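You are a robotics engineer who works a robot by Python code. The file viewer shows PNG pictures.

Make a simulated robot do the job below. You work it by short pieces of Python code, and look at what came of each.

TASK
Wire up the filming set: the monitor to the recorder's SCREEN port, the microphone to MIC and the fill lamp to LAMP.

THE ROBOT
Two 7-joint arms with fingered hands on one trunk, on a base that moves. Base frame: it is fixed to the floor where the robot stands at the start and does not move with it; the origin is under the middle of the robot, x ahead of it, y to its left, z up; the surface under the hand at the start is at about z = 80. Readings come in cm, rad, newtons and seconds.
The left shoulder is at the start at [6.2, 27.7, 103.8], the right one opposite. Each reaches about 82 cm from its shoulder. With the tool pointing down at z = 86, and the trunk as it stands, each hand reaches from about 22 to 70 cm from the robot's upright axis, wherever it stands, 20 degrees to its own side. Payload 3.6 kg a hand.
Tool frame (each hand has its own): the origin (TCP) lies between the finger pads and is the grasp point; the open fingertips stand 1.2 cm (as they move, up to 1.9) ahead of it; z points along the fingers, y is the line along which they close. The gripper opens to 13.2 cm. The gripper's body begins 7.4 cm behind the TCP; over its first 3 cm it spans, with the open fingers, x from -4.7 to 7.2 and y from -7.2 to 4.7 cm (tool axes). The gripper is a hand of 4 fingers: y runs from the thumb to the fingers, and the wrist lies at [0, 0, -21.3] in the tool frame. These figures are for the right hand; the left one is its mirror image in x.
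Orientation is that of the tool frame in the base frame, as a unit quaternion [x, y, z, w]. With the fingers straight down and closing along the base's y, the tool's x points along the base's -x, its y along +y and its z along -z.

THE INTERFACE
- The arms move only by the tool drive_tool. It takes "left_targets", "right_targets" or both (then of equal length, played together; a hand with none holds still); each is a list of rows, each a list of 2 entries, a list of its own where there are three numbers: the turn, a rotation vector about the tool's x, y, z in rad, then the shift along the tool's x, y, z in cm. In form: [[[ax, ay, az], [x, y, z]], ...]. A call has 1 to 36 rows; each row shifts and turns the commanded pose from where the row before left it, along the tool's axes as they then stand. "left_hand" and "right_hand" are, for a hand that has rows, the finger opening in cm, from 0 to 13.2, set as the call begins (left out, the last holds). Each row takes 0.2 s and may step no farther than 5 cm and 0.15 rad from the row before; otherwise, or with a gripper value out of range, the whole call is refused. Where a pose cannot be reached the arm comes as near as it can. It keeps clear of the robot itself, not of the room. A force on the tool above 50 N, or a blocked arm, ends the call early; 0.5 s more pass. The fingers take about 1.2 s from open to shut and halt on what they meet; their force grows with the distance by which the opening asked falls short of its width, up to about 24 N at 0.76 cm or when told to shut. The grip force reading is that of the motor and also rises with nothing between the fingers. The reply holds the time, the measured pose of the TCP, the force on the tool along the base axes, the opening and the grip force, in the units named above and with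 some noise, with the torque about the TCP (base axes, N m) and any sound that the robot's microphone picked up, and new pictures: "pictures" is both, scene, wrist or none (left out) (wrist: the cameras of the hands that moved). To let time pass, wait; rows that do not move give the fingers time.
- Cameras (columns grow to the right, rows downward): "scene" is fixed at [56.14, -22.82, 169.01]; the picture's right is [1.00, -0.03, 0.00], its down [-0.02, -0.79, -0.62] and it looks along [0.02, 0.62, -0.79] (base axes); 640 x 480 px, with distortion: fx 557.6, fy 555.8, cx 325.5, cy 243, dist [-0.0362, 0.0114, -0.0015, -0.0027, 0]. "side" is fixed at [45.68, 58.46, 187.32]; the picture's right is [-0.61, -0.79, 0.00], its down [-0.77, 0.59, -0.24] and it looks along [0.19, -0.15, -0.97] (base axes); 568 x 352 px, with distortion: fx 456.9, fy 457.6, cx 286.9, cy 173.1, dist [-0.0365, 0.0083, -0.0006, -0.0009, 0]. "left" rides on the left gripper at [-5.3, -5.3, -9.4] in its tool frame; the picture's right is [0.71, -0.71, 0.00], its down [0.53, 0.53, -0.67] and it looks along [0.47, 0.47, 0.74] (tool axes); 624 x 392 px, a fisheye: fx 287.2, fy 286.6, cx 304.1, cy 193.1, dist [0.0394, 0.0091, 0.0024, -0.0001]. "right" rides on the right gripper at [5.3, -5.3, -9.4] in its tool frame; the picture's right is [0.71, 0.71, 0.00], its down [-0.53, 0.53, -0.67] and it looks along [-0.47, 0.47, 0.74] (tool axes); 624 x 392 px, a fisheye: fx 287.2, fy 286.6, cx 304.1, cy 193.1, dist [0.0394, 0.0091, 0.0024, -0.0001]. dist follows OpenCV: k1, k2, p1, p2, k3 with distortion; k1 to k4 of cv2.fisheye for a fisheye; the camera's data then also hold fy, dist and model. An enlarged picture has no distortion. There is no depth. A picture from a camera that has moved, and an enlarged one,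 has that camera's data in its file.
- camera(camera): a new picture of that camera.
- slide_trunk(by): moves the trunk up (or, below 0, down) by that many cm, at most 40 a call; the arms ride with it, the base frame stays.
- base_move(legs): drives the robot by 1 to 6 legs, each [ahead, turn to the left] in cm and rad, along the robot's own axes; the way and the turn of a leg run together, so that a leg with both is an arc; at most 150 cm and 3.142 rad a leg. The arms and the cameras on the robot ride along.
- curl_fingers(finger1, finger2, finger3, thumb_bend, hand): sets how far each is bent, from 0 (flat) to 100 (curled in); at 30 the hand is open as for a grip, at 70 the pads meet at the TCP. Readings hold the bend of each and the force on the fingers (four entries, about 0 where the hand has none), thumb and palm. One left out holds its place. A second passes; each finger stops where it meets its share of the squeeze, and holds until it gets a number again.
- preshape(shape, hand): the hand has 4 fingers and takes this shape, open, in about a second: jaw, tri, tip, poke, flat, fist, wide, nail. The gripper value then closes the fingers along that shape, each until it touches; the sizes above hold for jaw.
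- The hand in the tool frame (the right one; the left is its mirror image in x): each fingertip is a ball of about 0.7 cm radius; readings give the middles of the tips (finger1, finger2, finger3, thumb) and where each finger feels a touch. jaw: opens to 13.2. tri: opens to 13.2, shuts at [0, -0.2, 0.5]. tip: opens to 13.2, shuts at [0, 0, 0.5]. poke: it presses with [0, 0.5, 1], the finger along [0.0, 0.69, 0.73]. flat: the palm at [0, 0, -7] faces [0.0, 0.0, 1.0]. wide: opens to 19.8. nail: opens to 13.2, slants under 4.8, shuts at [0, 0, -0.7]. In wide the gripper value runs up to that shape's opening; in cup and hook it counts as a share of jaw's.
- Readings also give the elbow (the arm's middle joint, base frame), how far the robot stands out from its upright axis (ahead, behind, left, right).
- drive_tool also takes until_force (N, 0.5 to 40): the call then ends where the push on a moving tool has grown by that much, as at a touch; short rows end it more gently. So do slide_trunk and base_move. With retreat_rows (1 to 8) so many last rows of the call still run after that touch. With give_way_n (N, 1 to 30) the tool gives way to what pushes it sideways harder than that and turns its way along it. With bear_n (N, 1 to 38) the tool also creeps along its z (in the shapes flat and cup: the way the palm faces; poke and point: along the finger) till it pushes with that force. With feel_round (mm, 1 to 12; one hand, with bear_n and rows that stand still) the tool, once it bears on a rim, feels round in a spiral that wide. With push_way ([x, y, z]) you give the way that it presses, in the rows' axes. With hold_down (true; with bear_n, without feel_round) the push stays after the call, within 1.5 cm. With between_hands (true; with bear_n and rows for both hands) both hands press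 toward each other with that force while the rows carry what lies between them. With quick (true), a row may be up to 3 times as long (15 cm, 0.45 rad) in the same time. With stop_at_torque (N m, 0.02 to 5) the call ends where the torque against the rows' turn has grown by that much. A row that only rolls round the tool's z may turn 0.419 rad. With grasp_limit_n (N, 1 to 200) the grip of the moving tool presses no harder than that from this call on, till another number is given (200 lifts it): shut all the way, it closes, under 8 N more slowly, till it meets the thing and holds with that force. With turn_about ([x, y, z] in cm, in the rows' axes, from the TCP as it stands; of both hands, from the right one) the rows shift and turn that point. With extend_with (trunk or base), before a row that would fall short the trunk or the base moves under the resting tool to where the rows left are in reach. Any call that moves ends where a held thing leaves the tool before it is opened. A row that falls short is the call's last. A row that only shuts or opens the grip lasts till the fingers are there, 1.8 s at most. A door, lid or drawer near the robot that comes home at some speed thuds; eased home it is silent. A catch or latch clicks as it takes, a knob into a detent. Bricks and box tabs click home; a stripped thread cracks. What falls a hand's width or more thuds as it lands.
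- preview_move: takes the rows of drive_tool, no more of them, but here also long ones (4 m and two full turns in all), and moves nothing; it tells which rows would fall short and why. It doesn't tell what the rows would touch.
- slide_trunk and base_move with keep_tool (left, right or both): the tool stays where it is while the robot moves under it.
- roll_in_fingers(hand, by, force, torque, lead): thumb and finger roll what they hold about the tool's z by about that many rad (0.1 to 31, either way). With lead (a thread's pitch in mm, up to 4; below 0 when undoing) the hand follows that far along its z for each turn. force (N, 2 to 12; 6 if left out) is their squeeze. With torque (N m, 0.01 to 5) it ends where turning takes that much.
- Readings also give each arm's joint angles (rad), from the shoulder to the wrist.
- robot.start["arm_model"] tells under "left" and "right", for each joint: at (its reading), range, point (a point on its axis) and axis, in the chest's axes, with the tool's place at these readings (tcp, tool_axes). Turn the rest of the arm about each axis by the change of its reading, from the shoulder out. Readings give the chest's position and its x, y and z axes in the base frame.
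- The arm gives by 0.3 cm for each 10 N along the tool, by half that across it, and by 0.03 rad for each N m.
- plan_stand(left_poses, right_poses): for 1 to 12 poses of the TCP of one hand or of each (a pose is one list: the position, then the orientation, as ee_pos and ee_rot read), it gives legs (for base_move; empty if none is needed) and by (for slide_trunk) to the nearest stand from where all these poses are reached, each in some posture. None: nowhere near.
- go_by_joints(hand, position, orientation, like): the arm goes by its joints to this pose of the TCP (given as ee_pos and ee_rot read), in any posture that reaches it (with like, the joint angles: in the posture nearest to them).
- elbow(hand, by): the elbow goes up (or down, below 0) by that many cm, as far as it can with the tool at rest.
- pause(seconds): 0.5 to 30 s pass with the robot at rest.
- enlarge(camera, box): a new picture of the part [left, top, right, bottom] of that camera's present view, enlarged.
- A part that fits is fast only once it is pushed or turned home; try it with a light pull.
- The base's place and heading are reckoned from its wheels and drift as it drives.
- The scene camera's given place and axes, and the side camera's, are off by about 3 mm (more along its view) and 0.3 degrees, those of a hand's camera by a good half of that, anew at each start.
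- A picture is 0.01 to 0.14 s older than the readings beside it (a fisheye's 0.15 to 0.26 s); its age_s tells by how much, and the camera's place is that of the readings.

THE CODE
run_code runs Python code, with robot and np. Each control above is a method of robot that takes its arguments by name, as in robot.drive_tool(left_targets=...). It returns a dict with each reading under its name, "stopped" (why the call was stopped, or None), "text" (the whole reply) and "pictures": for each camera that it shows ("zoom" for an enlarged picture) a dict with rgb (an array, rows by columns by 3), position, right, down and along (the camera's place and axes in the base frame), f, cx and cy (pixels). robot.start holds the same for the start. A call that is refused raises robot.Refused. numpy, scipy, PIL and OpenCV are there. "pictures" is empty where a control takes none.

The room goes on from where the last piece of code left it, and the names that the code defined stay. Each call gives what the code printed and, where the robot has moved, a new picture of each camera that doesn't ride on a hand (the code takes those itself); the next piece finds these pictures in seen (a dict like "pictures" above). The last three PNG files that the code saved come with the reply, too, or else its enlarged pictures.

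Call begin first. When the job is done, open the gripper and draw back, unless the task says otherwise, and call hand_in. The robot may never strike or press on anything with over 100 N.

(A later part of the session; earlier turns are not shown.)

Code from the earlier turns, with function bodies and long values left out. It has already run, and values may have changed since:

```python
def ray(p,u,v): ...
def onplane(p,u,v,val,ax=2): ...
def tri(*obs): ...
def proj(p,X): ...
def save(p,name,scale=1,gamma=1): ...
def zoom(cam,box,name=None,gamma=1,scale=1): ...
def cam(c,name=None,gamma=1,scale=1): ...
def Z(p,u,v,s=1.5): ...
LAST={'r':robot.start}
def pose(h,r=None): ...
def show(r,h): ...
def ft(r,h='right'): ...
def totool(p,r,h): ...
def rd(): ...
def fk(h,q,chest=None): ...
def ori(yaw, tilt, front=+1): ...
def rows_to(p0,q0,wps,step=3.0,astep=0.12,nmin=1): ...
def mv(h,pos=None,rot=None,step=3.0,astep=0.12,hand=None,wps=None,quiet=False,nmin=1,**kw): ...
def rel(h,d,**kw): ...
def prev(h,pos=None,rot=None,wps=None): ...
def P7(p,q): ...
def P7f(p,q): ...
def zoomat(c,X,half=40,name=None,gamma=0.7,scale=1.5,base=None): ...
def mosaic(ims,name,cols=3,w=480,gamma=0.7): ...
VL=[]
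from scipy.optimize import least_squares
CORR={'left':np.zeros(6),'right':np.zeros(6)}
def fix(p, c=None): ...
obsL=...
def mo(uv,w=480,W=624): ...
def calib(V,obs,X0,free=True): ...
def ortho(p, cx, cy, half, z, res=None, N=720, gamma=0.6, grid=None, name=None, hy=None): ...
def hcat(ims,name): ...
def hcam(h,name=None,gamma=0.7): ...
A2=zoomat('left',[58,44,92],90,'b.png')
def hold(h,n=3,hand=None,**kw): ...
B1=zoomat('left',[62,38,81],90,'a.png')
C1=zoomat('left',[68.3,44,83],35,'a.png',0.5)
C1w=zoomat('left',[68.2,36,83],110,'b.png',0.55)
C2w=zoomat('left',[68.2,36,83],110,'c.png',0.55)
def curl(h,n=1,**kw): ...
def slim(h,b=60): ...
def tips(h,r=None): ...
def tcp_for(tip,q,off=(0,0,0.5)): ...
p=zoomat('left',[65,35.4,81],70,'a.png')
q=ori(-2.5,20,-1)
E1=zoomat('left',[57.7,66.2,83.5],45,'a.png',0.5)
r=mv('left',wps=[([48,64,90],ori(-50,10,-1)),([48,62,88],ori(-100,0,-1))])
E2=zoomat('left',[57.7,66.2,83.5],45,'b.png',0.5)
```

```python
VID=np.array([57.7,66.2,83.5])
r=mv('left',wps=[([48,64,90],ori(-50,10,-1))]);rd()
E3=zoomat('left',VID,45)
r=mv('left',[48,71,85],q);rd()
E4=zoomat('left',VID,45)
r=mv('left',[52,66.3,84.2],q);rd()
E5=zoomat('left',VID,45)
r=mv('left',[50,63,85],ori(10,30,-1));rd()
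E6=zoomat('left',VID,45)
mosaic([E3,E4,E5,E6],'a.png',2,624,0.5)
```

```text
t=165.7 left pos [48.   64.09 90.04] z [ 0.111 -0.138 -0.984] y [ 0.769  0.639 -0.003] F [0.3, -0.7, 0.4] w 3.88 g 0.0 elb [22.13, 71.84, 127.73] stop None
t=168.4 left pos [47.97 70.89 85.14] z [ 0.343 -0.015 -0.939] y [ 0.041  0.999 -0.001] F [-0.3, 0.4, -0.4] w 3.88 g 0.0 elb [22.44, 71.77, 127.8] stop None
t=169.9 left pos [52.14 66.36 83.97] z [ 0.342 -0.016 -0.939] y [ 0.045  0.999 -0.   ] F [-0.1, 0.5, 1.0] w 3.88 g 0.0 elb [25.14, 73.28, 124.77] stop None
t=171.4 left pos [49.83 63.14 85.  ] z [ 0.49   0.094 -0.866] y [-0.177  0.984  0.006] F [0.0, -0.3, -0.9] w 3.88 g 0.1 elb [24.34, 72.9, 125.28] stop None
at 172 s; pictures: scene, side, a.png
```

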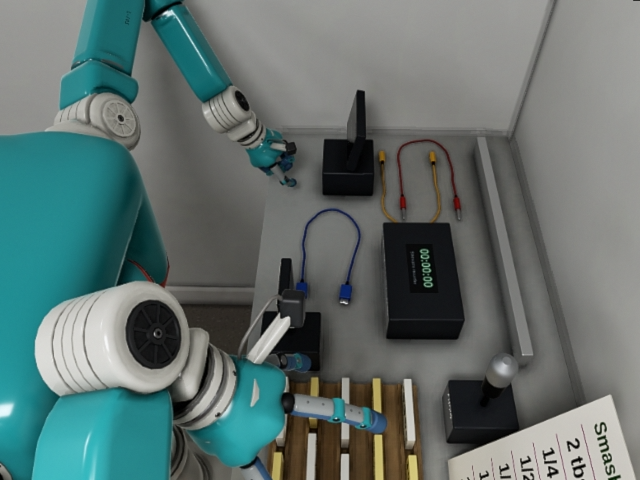

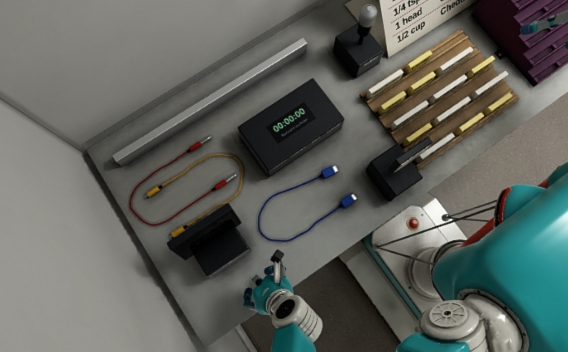

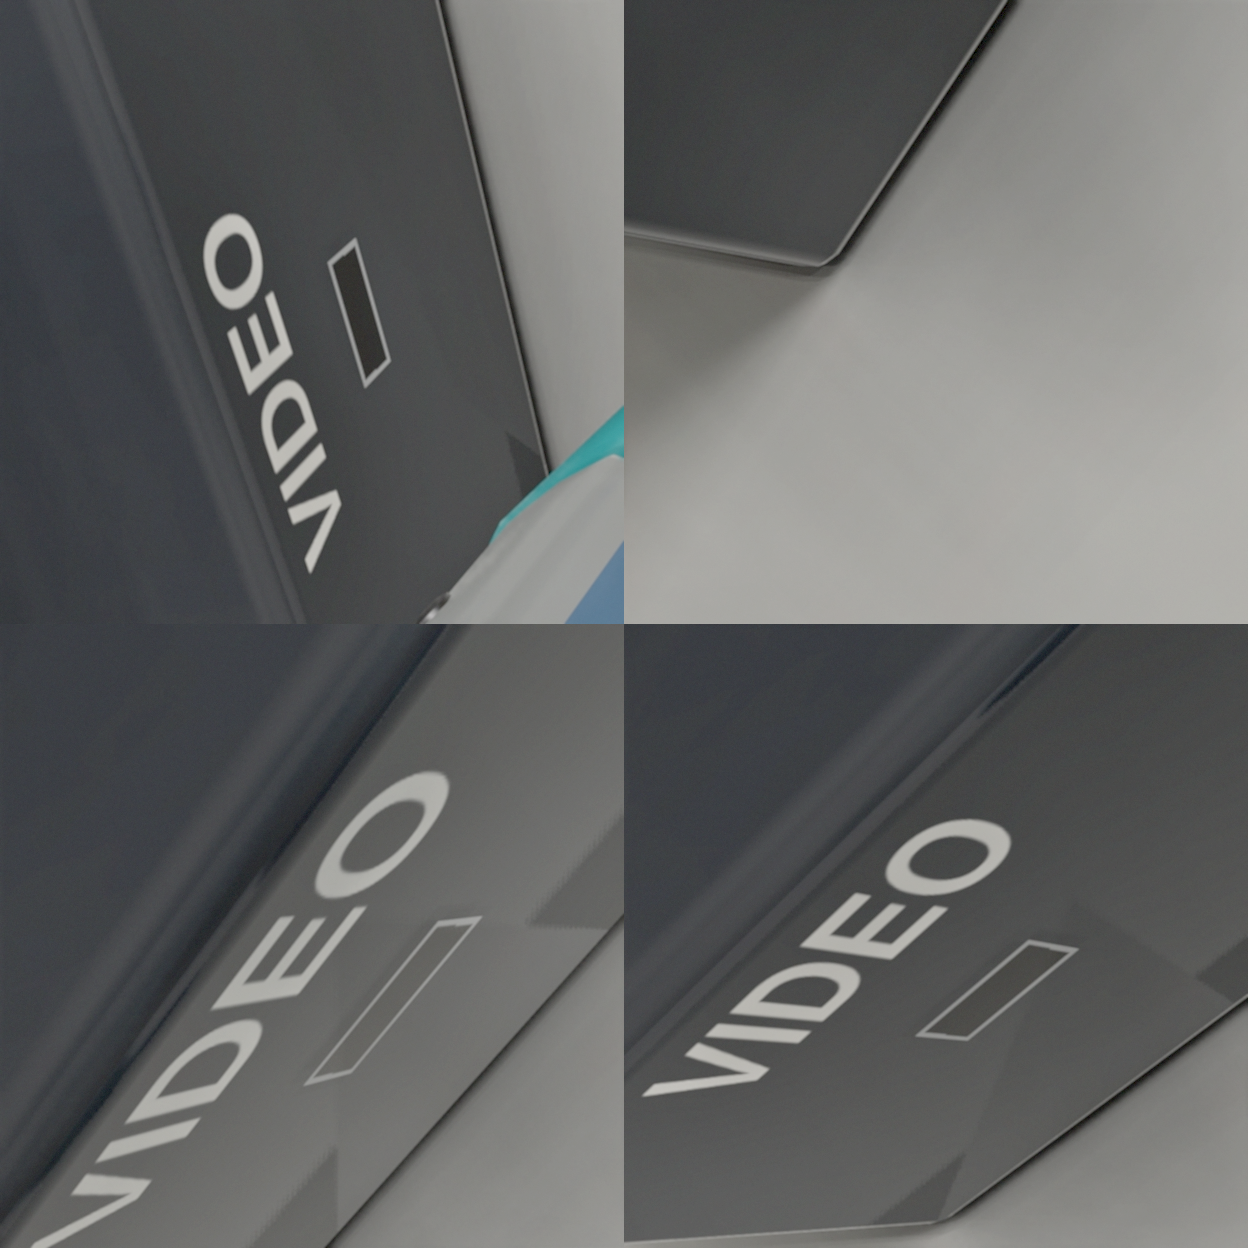

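```python
OBS=[]
def add(p,s=1.5,off=(0,0),**pts):
    OBS.append((p,{k:((np.array(v,float)-off)+0.5)/s-0.5 for k,v in pts.items()}))
for p,ob in zip(VL,obsL):
    OBS.append((p,{n:mo(uv) for n,uv in zip(['dA','dB','dC','dD'],ob) if uv is not None}))
add(E1,vTR=(547,266),vBR=(626,289),vBL=(501,508),vTL=(421,497),vV=(42,650),vEt=(208,286),vEb=(354,318))
add(E2,vTR=(409,427),vTL=(590,508),vV=(722,808),vEt=(455,696),vEb=(465,580))
add(E3,1,vTR=(327,262),vBR=(356,238),vBL=(391,360),vTL=(365,388),vV=(310,574),vEt=(251,395),vEb=(293,356))
add(E5,1,(0,624),vTR=(437,923),vBR=(483,916),vBL=(352,1076),vTL=(303,1085),vEt=(211,1010),vEb=(299,998))
add(E6,1,(624,624),vTR=(1029,940),vBR=(1080,949),vBL=(968,1041),vTL=(916,1036),vV=(641,1097),vEt=(800,946),vEb=(893,960))
add(C1,sTR=(270,543),sTL=(536,606),sBL=(551,516),sBR=(292,451))
add(C2w,sTR=(833,498),sTL=(910,508),sBL=(907,477),sBR=(832,469),ph=(629,455))
add(A2,sTR=(204,437),sBR=(214,432),sBL=(232,486),sTL=(222,491),ph=(151,283),mic=(72,74))
add(B1,sTR=(292,714),sBR=(300,711),sBL=(313,764),sTL=(305,767),ph=(254,565),mic=(197,361),lamp=(130,121),dD=(117,718))
add(C1w,lamp=(189,359))
def bundle(OBS,zfix={},cams=('left',),verbose=True):
    names=sorted({k for p,o in OBS for k in o if sum(k in o2 for _,o2 in OBS)>1})
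    X0=[tri(*[(fix(p),*o[n]) for p,o in OBS if n in o])[0] for n in names]
    nv=len(OBS);nc=len(cams)
    def res(x):
        C={c:x[6*i:6*i+6] for i,c in enumerate(cams)};V=x[6*nc:6*nc+6*nv].reshape(-1,6);X=dict(zip(names,x[6*nc+6*nv:].reshape(-1,3)));out=[]
        for (p,o),v in zip(OBS,V):
            q=fix(p,C.get(p['cam'],CORR[p['cam']])+v);ks=[k for k in o if k in X]
            out+=list((proj(q,[X[k] for k in ks])-np.array([o[k] for k in ks])).ravel()/1.2)
        out+=list((V[:,:3]/0.002).ravel())+list((V[:,3:]/0.05).ravel())
        for c in cams: out+=list(C[c][:3]/0.003)+list(C[c][3:]/0.2)
        for k,z in zfix.items(): out.append((X[k][2]-z)/0.03)
        return np.array(out)
    s=least_squares(res,np.r_[np.concatenate([CORR[c] for c in cams]),np.zeros(6*nv),np.ravel(X0)],x_scale='jac')
    X=dict(zip(names,s.x[6*nc+6*nv:].reshape(-1,3)))
    if verbose:
        print('chi2',2*s.cost,len(s.fun)-len(s.x),'mount',s.x[:6*nc],'sd',np.sqrt(np.diag(np.linalg.inv(s.jac.T@s.jac)))[:6*nc]);print(s.x[6*nc:6*nc+6*nv].reshape(-1,6).std(0))
        for k in X: print(k,X[k])
    return {c:s.x[6*i:6*i+6] for i,c in enumerate(cams)},X
C,X=bundle(OBS)
```

```text
chi2 80.94492746687986 128 mount [ 0.003 -0.001 -0.002  0.065  0.14   0.076] sd [0.002 0.002 0.002 0.055 0.05  0.139]
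[0.001 0.001 0.001 0.038 0.028 0.019]
dA [77.117 40.997 86.707]
dB [76.649 30.019 86.72 ]
dC [71.686 30.24  86.708]
dD [72.148 41.194 86.716]
lamp [67.513 28.135 83.763]
mic [67.779 33.332 83.663]
ph [67.966 38.512 83.718]
sBL [68.2   44.529 83.404]
sBR [68.071 42.855 83.441]
sTL [68.283 44.529 84.04 ]
sTR [68.152 42.848 84.084]
vBL [57.29  66.904 83.267]
vBR [57.221 65.247 83.227]
vEb [57.275 65.854 85.047]
vEt [57.29  65.858 85.982]
vTL [57.321 66.917 83.925]
vTR [57.208 65.239 83.962]
vV [57.415 68.229 86.003]
at 172 s; pictures: none, as the robot has not moved
```

```python
CORR.update(C);PTS=X
VID=np.mean([X[k] for k in('vTR','vBR','vBL','vTL')],0);SCR=np.mean([X[k] for k in('sTR','sBR','sBL','sTL')],0);print(VID,SCR)
print('rec yaw',np.degrees(np.arctan2(*(X['sTL']-X['lamp'])[:2])),np.degrees(np.arctan2(*(X['dA']-X['dB']+X['dD']-X['dC'])[:2])))
e1=fix(E1);print('monitor bottom edge',onplane(*Z(e1,560,880),57.5,0),onplane(*Z(e1,930,330),57.2,0))
q=ori(-102,20,-1)
r=mv('left',wps=[([50,55,93],ori(-20,20,-1)),([60,42,92],ori(-80,20,-1)),(tcp_for([61,36.5,85],q),q)]);rd();print(r['left_joint angles'])
curl('left',1,finger2=56,thumb_bend=56);rd()
P1=zoomat('left',[60.9,35.1,81],60,'a.png')
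ortho(P1,60.9,35.1,4,81.1,name='b.png')
```

```text
[57.26  66.077 83.595] [68.177 43.69  83.742]
rec yaw 2.687721345558503 2.4266717775034294
monitor bottom edge [57.5   70.588 80.369] [57.2   64.855 80.293]
t=175.9 left pos [61.18 36.67 85.4 ] z [-0.073 -0.338 -0.938] y [ 0.978 -0.207 -0.002] F [-1.3, -0.5, 0.9] w 3.88 g 0.0 elb [44.36, 66.35, 109.6] stop None
[0.977, 1.127, -1.077, 1.887, -1.513, 1.216, -2.424]
at 178 s; pictures: scene, side, a.png, b.png
```

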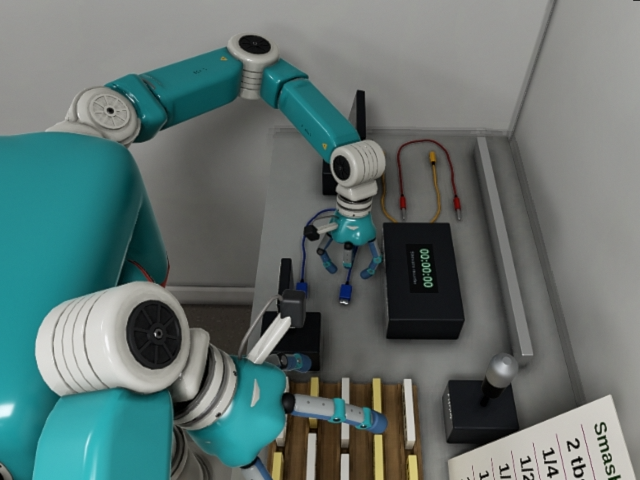

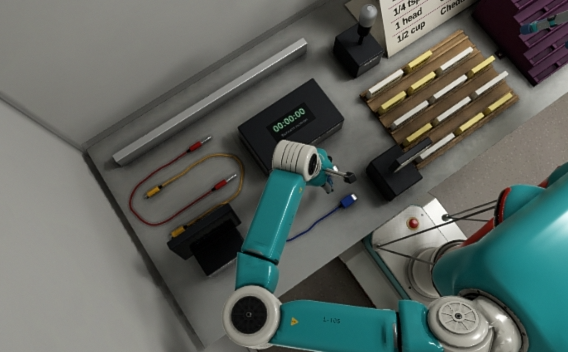

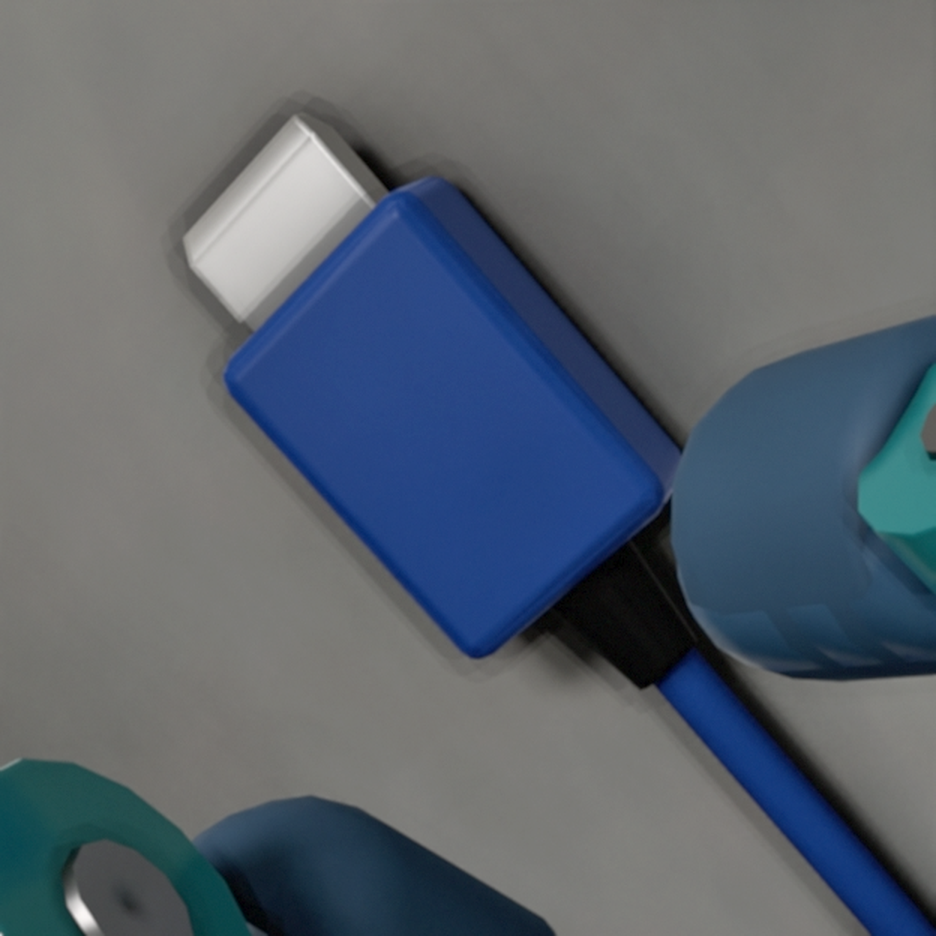

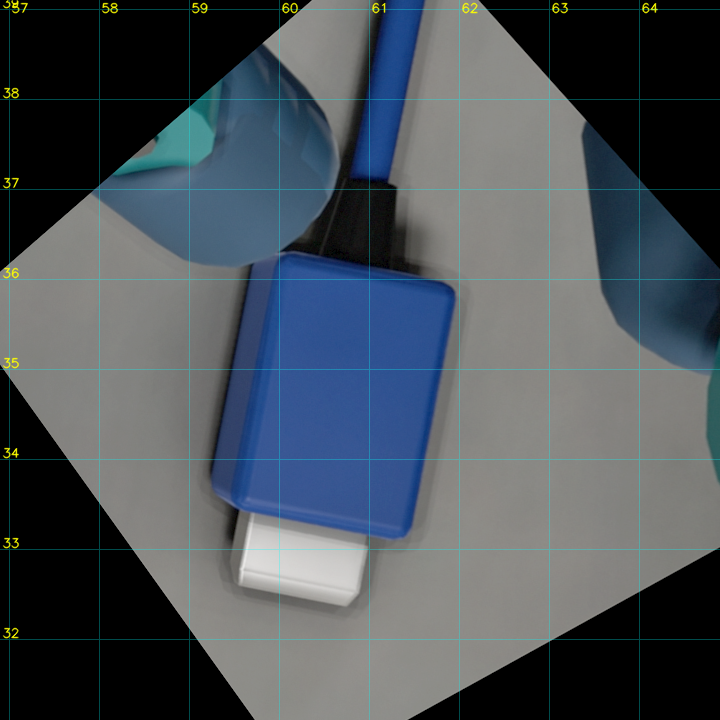

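```python
def settle(h,pos,rot,n=2,tol=0.06):
    for i in range(n):
        r=mv(h,pos,rot,quiet=True); r=rd(); p,q=pose(h)
        if np.linalg.norm(p-pos)<tol and (q.inv()*rot).magnitude()<0.006: break
    show(r,h); return r
q=ori(-100.7,20,-1);G=np.array([60.77,34.94])
curl('left',2,finger2=59,thumb_bend=59);ft(LAST['r'],'left')
r=mv('left',tcp_for([*G,82.6],q),q,step=1);settle('left',tcp_for([*G,82.6],q),q)
r=rel('left',[0,0,-2.1],step=0.15,until_force=2.5);rd();print(tips('left'));ft(LAST['r'],'left')
P2=zoomat('left',[60.7,34.7,81],80,'a.png');zoomat('scene',[60.7,35,82],40,'b.png')
```

```text
fingers [[1.7, 0.03, -4.07], [-0.04, 2.48, 0.5], [-1.21, 0.02, -2.2], [0.02, -2.1, 0.28]] [100.0, 59.0, 89.0, 60.0] 3.64 [0.0, 0.0, 0.0, 0.0, 0.1, 0.1] 0.0
t=180.5 left pos [60.74 34.89 83.09] z [-0.069 -0.334 -0.94 ] y [ 0.983 -0.185 -0.006] F [0.0, 0.9, 1.2] w 3.64 g 0.0 elb [45.46, 64.89, 108.32] stop None
t=182.5 left pos [60.81 35.07 83.04] z [-0.062 -0.34  -0.939] y [ 0.982 -0.188  0.003] F [0.1, 0.5, 0.2] w 3.64 g 0.0 elb [45.01, 65.35, 108.26] stop None
t=186.0 left pos [60.89 34.97 81.24] z [-0.053 -0.341 -0.939] y [ 0.983 -0.184  0.011] F [-0.2, 1.3, 4.2] w 3.64 g 1.9 elb [44.97, 64.66, 107.55] stop stopped in row 14 (left hand): the force on the tool changed by as much as was asked; the commanded pose now lies on the row's line, as far along as the tool got
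[[61.371 37.92  84.519]
 [63.302 34.359 80.958]
 [60.74  34.602 83.773]
 [58.723 35.282 81.011]]
fingers [[1.7, 0.03, -4.07], [-0.01, 2.57, 0.37], [-1.21, 0.02, -2.2], [0.02, -2.1, 0.28]] [100.0, 58.0, 89.0, 60.0] 3.64 [0.0, 2.1, 0.0, 0.0, 0.0, 0.1] 1.4
at 187 s; pictures: scene, side, a.png, b.png
```

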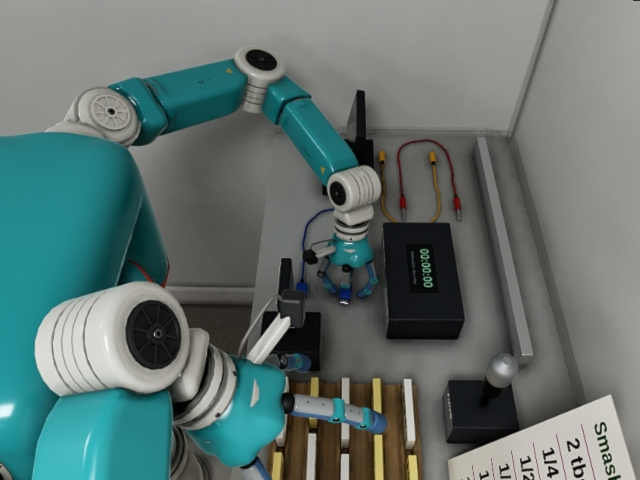

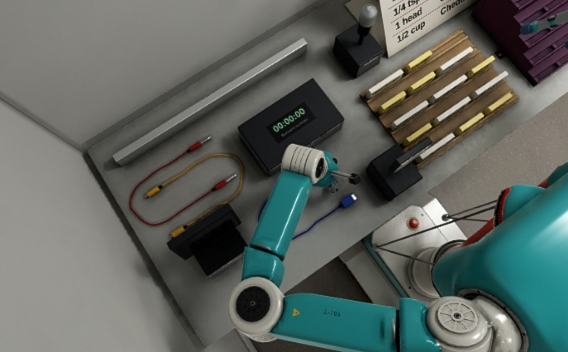

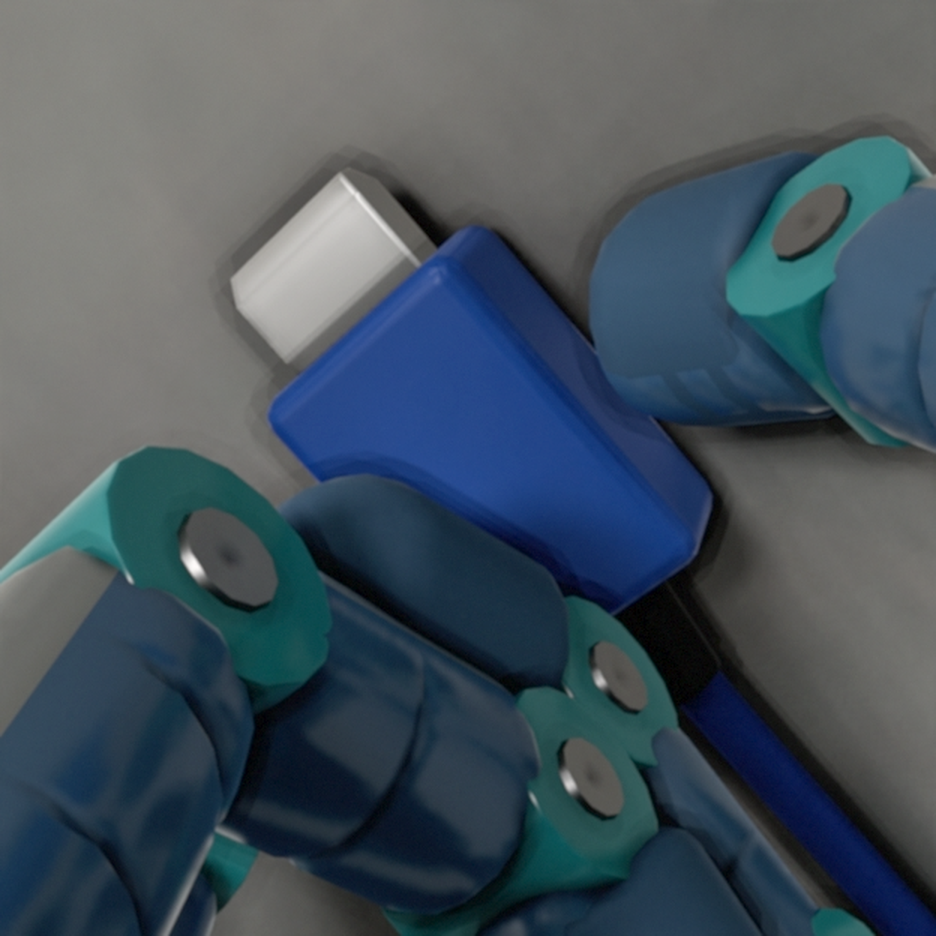

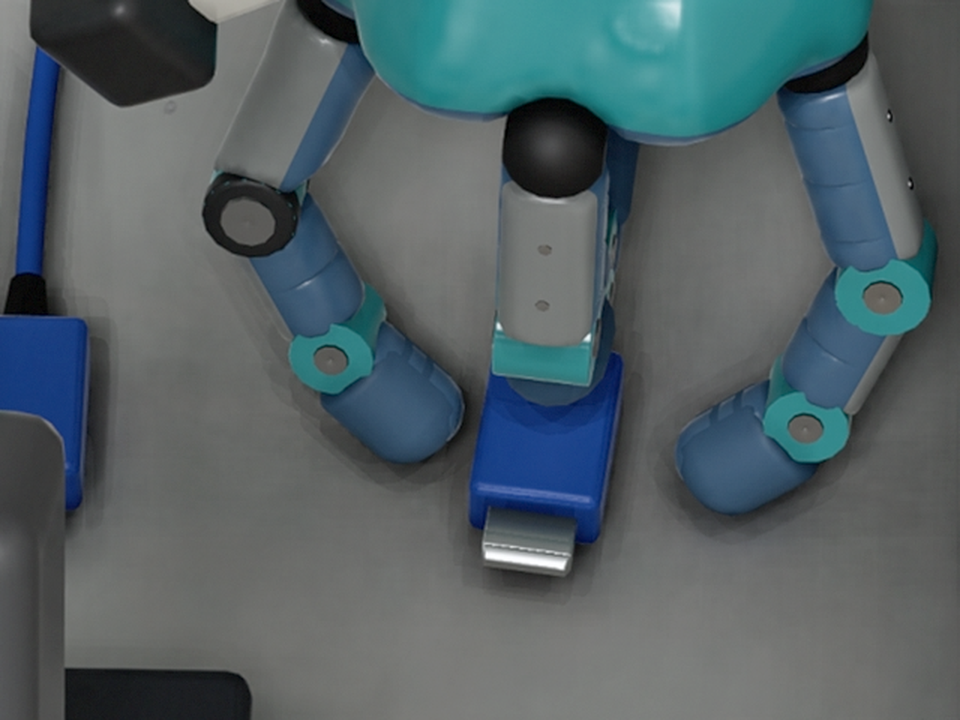

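```python
r=rel('left',[-0.1,0,0.06])
r=curl('left',1,finger2=76,thumb_bend=76);ft(r,'left');show(r,'left')
r=rd();ft(r,'left');show(r,'left');print(tips('left'))
P3=zoomat('left',[60.7,34.7,81],80,'a.png');zoomat('scene',[60.7,35,82],40,'b.png')
```

```text
t=187.2 left pos [60.82 34.96 81.36] z [-0.056 -0.34  -0.939] y [ 0.983 -0.184  0.009] F [1.6, 0.4, 4.7] w 3.64 g 2.5 elb [45.05, 64.61, 107.48] stop None
fingers [[1.7, 0.03, -4.07], [-0.02, 2.58, 0.71], [-1.21, 0.02, -2.2], [-0.06, -0.27, 0.18]] [100.0, 58.0, 89.0, 74.0] 3.13 [0.0, 16.3, 0.0, 0.1, 10.1, 0.1] 13.8
t=188.3 left pos [60.69 34.92 81.51] z [-0.055 -0.342 -0.938] y [ 0.982 -0.187  0.011] F [-1.8, -0.2, 5.9] w 3.13 g 13.8 elb [44.95, 65.05, 107.15] stop None
fingers [[1.7, 0.03, -4.07], [-0.02, 2.58, 0.71], [-1.21, 0.02, -2.2], [-0.06, -0.27, 0.18]] [100.0, 58.0, 89.0, 73.0] 3.14 [0.1, 16.0, 0.0, 0.0, 9.8, 0.0] 13.4
t=188.8 left pos [60.72 34.91 81.49] z [-0.055 -0.342 -0.938] y [ 0.982 -0.187  0.011] F [-0.9, -0.3, 6.4] w 3.14 g 13.4 elb [44.95, 65.05, 107.15] stop None
[[61.277 37.86  84.721]
 [63.212 34.167 80.858]
 [60.644 34.543 83.973]
 [60.434 34.844 81.339]]
at 189 s; pictures: scene, side, a.png, b.png
```

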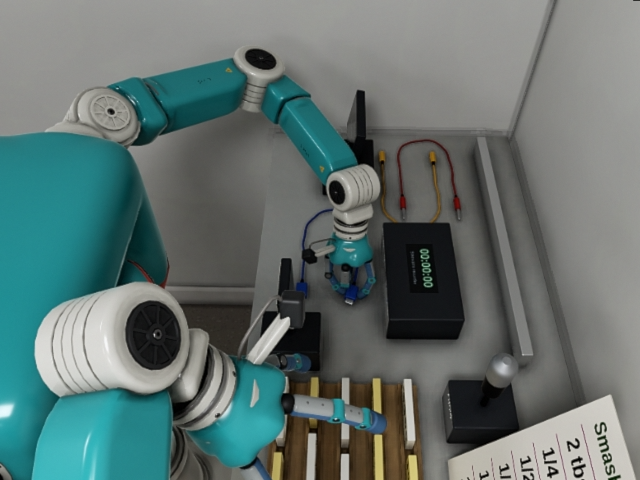

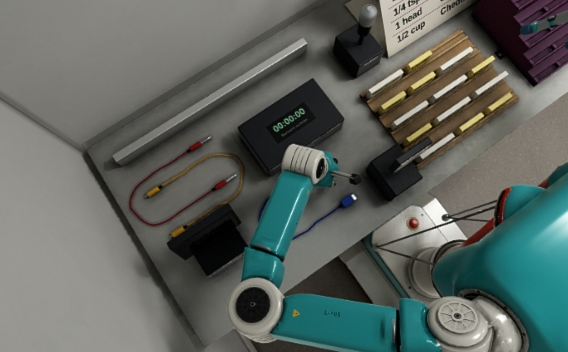

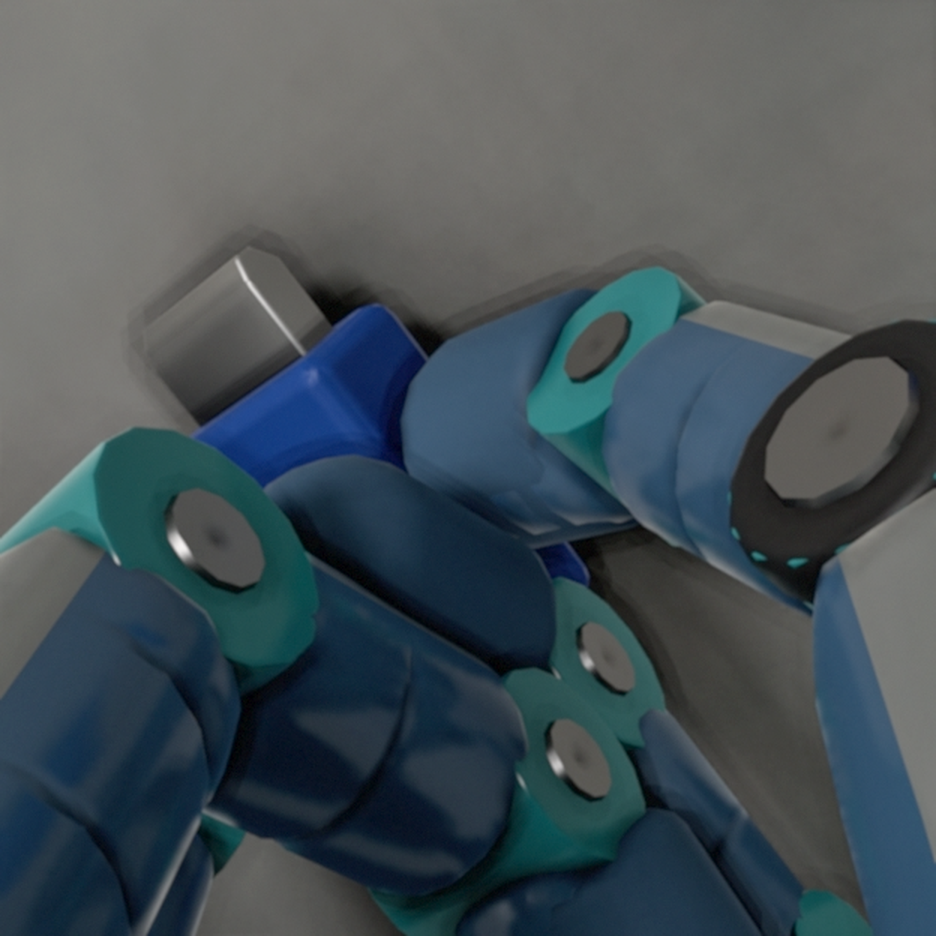

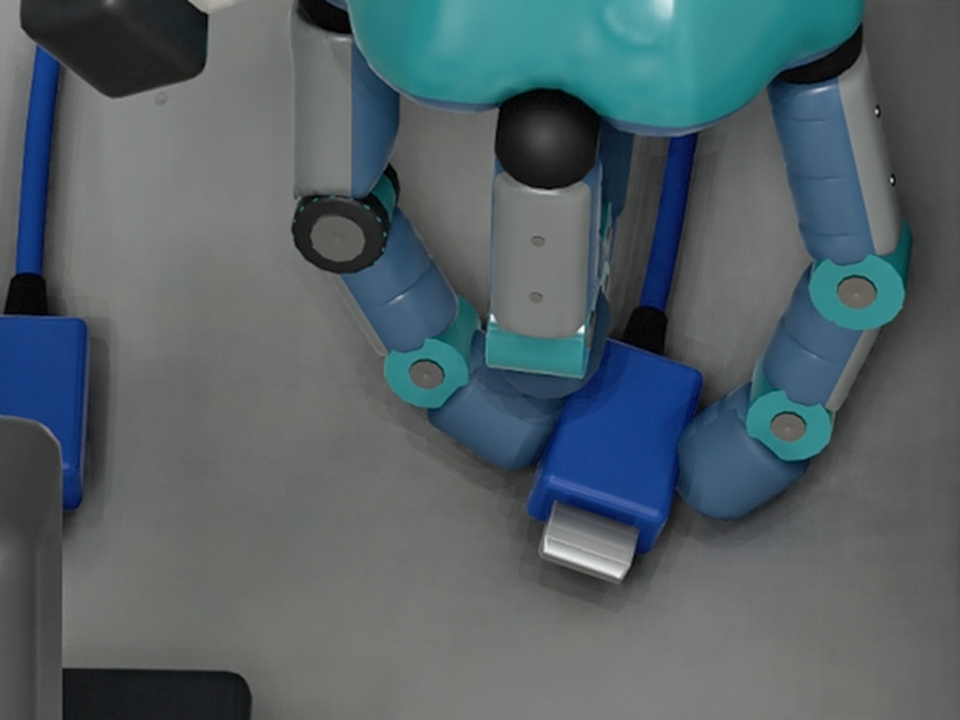

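```python
r=curl('left',1,finger2=56,thumb_bend=58);ft(r,'left')
r=rel('left',[0.8,0,2.5],step=0.6);r=curl('left',1,finger2=57,thumb_bend=57);rd();ft(LAST['r'],'left')
r=rel('left',[0,1.2,1.2],step=0.6);rd()
P1=zoomat('left',[61.6,34.7,81],60,'a.png')
ortho(P1,61.6,34.7,4,81.1,name='b.png');zoomat('scene',[60.7,35,82],40,'c.png')
```

```text
fingers [[1.7, 0.03, -4.07], [0.02, 2.89, 0.76], [-1.21, 0.02, -2.2], [0.04, -2.58, 0.36]] [100.0, 56.0, 89.0, 58.0] 3.94 [0.0, 5.1, 0.0, 0.0, 0.0, 0.0] 2.6
t=191.4 left pos [61.54 35.01 83.74] z [-0.063 -0.341 -0.938] y [ 0.982 -0.188  0.002] F [0.3, 0.2, 0.1] w 3.79 g 0.1 elb [45.44, 64.52, 108.33] stop None
fingers [[1.7, 0.03, -4.07], [0.01, 2.86, 0.67], [-1.21, 0.02, -2.2], [0.04, -2.66, 0.33]] [100.0, 56.0, 89.0, 57.0] 3.84 [0.0, 0.0, 0.0, 0.0, 0.0, 0.0] 0.1
t=193.8 left pos [61.54 36.23 84.89] z [-0.06  -0.341 -0.938] y [ 0.983 -0.185  0.005] F [0.2, 0.1, -0.7] w 3.84 g 0.1 elb [44.49, 65.6, 109.65] stop None
at 194 s; pictures: scene, side, a.png, b.png, c.png
```

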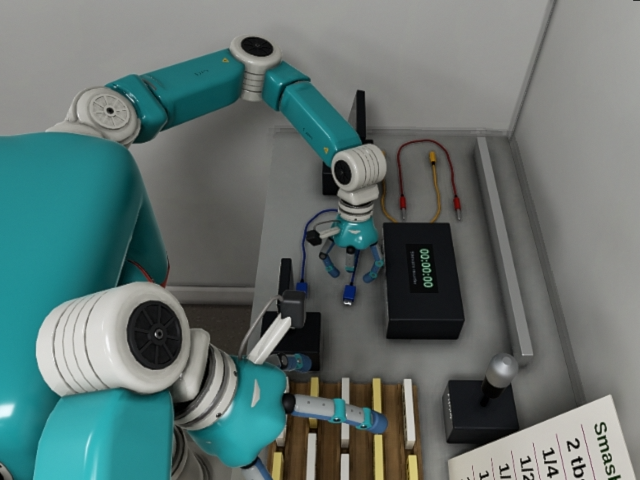

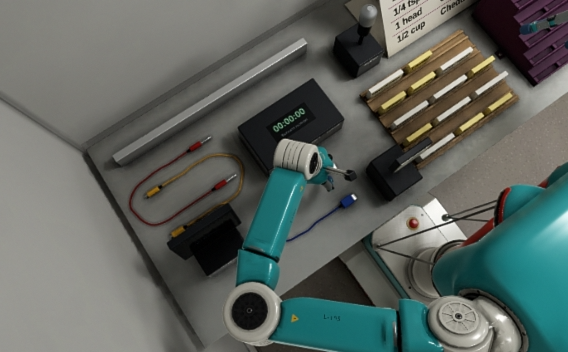

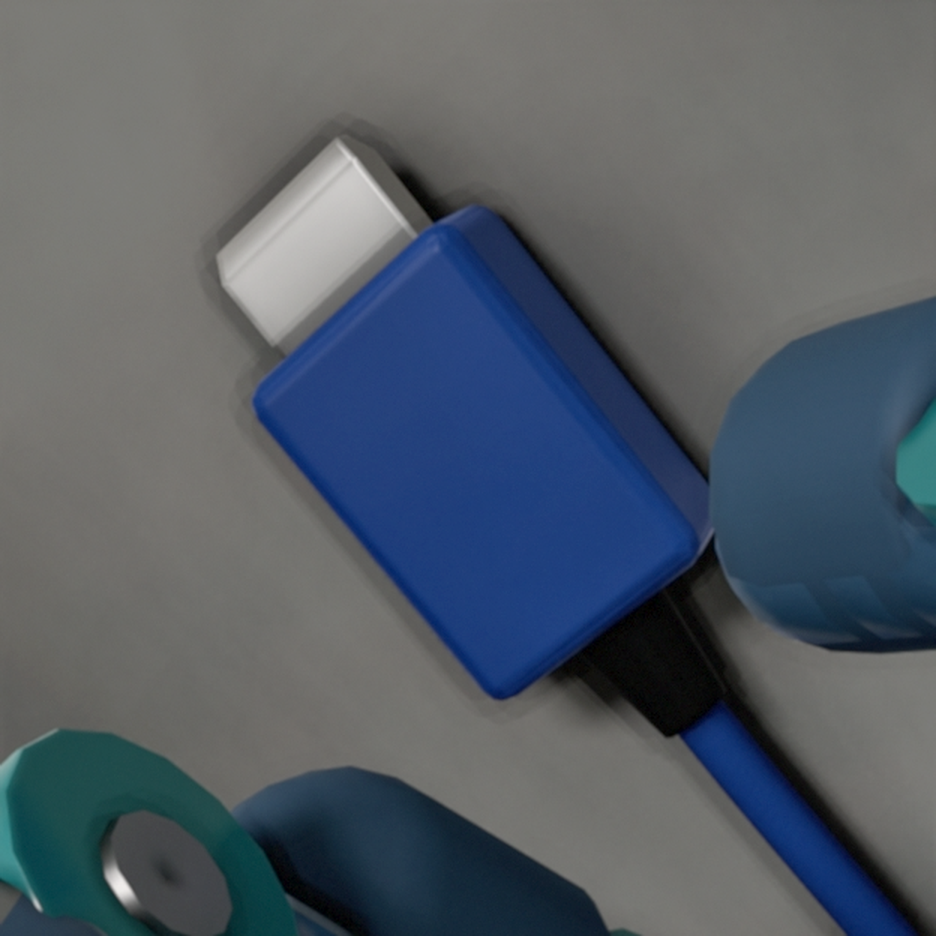

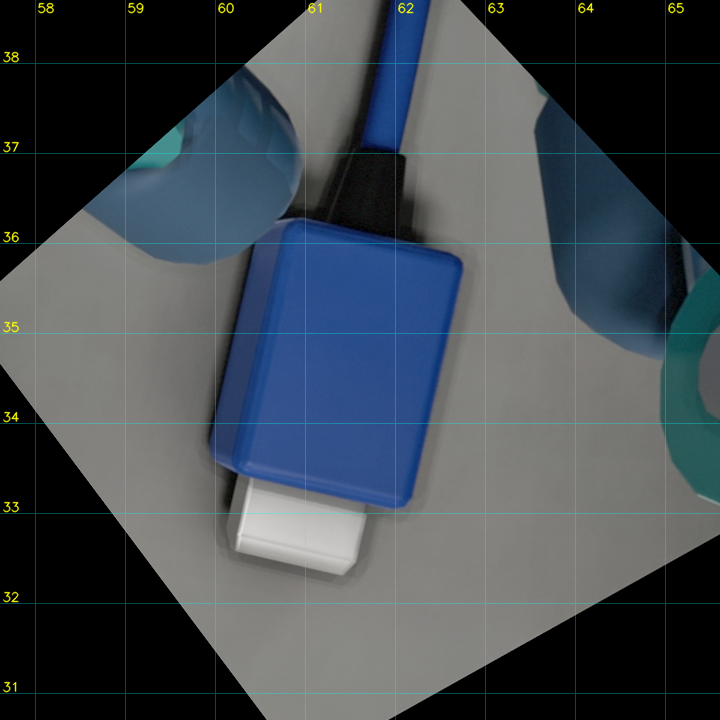

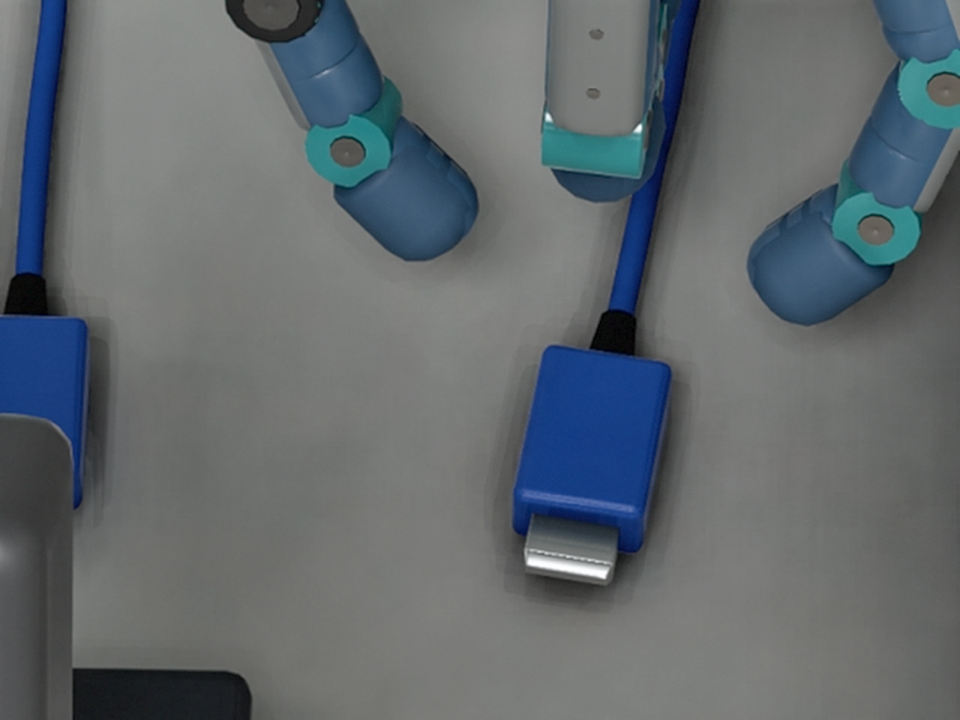

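```python
q=ori(-102,20,-1);G=np.array([61.53,34.88])
r=mv('left',tcp_for([*G,83],q),q,step=1)
curl('left',2,finger2=61,thumb_bend=60);ft(LAST['r'],'left')
settle('left',tcp_for([*G,82.0],q),q)
r=mv('left',tcp_for([*G,81.02],q),q,step=0.15,until_force=2);rd();show(LAST['r'],'left');print(tips('left'));ft(LAST['r'],'left')
zoomat('scene',[61.4,35,82],35,'a.png')
```

```text
t=195.1 left pos [61.47 35.02 83.55] z [-0.072 -0.331 -0.941] y [ 0.977 -0.213  0.   ] F [-0.6, 0.5, -0.1] w 3.84 g 0.0 elb [45.53, 64.91, 108.21] stop None
fingers [[1.7, 0.03, -4.07], [-0.02, 2.23, 0.57], [-1.21, 0.02, -2.2], [0.01, -1.97, 0.24]] [100.0, 61.0, 89.0, 61.0] 3.63 [0.1, 0.1, 0.0, 0.1, 0.0, 0.0] 0.0
t=199.2 left pos [61.35 35.18 82.46] z [-0.071 -0.334 -0.94 ] y [ 0.979 -0.205 -0.001] F [-0.8, 0.5, 0.2] w 3.63 g 0.0 elb [45.51, 64.64, 107.57] stop None
t=200.9 left pos [61.73 35.02 81.59] z [-0.071 -0.334 -0.94 ] y [ 0.979 -0.205 -0.001] F [0.2, -0.2, 0.3] w 3.63 g 0.0 elb [45.63, 64.23, 107.45] stop None
t=201.4 left pos [61.72 35.02 81.59] z [-0.071 -0.334 -0.94 ] y [ 0.979 -0.205 -0.001] F [-0.1, 0.4, -0.1] w 3.63 g 0.1 elb [45.63, 64.23, 107.45] stop None
[[62.364 37.939 84.834]
 [63.859 34.355 81.059]
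 [61.664 34.638 84.071]
 [59.777 35.352 81.363]]
fingers [[1.7, 0.03, -4.07], [-0.02, 2.23, 0.57], [-1.21, 0.02, -2.2], [0.01, -1.97, 0.24]] [100.0, 61.0, 89.0, 61.0] 3.63 [0.1, 0.0, 0.1, 0.0, 0.1, 0.0] 0.1
at 201 s; pictures: scene, side, a.png
```

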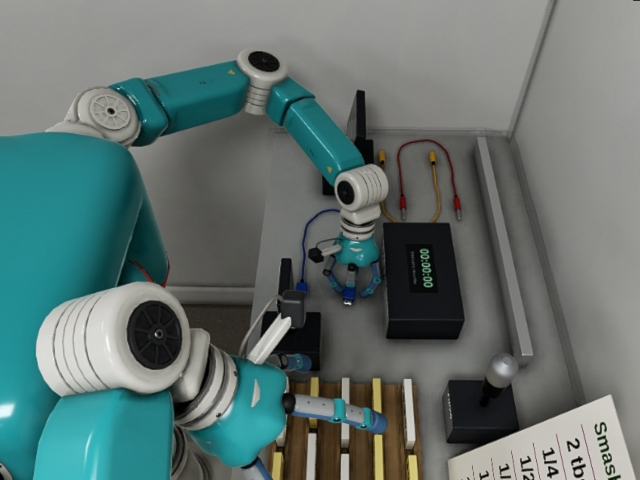

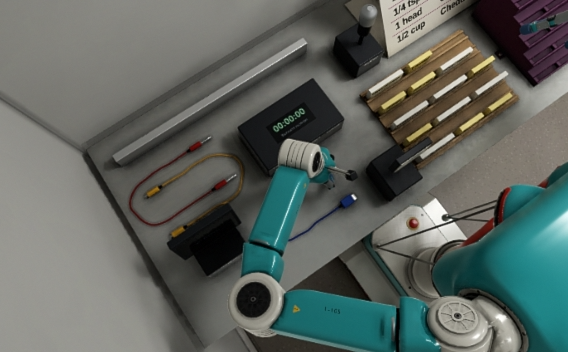

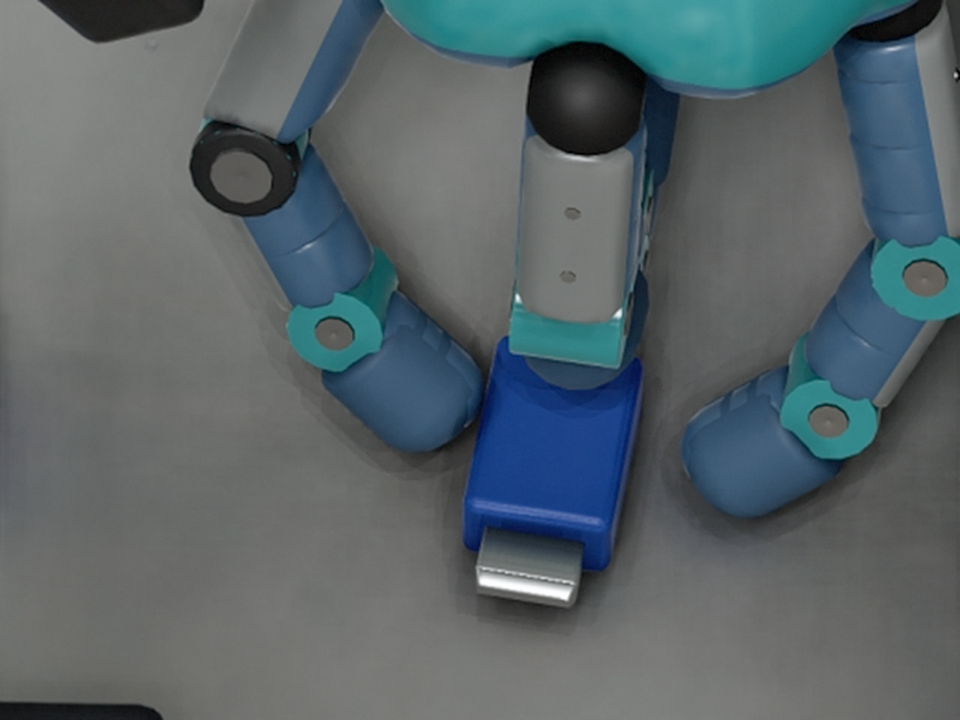

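```python
r=rel('left',[-0.22,0.03,-0.17],nmin=2);rd();show(LAST['r'],'left');print(tips('left')[[1,3]])
for b in (63,65,67):
    r=curl('left',1,finger2=b,thumb_bend=b-1);ft(r,'left');print(tips('left')[[1,3]],r['left_contact_force'])
zoomat('scene',[61.4,35,82],35,'a.png')
```

```text
t=202.0 left pos [61.5  35.05 81.36] z [-0.071 -0.334 -0.94 ] y [ 0.978 -0.207 -0.001] F [0.8, -0.5, -0.2] w 3.63 g 1.3 elb [45.2, 64.5, 106.93] stop None
t=202.5 left pos [61.54 35.11 81.32] z [-0.072 -0.333 -0.94 ] y [ 0.979 -0.206 -0.002] F [-0.2, 0.2, -0.2] w 3.63 g 0.1 elb [45.2, 64.5, 106.93] stop None
[[63.536 34.454 80.824]
 [59.597 35.445 81.096]]
fingers [[1.7, 0.03, -4.07], [0.0, 1.81, 0.53], [-1.21, 0.02, -2.2], [0.02, -1.82, 0.36]] [100.0, 63.0, 89.0, 62.0] 3.63 [0.0, 0.4, 0.0, 0.0, 0.1, 0.1] 0.5
[[63.273 34.541 80.847]
 [59.737 35.364 81.009]] [0.1, 2.3, 0.7]
fingers [[1.7, 0.03, -4.07], [0.06, 1.63, 0.49], [-1.21, 0.02, -2.2], [0.01, -1.55, 0.13]] [100.0, 64.0, 89.0, 64.0] 3.27 [0.0, 1.1, 0.0, 0.0, 1.0, 0.0] 0.7
[[63.111 34.646 80.855]
 [60.016 35.375 81.218]] [0.2, 1.2, 0.4]
fingers [[1.7, 0.03, -4.07], [-0.02, 2.53, 0.87], [-1.21, 0.02, -2.2], [-0.02, -0.35, -0.4]] [100.0, 57.0, 89.0, 68.0] 2.58 [0.0, 23.2, 0.0, 0.0, 15.1, 0.0] 19.3
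[[63.771 34.05  80.87 ]
 [61.041 35.079 82.051]] [-2.7, 1.6, 7.8]
at 206 s; pictures: scene, side, a.png
```

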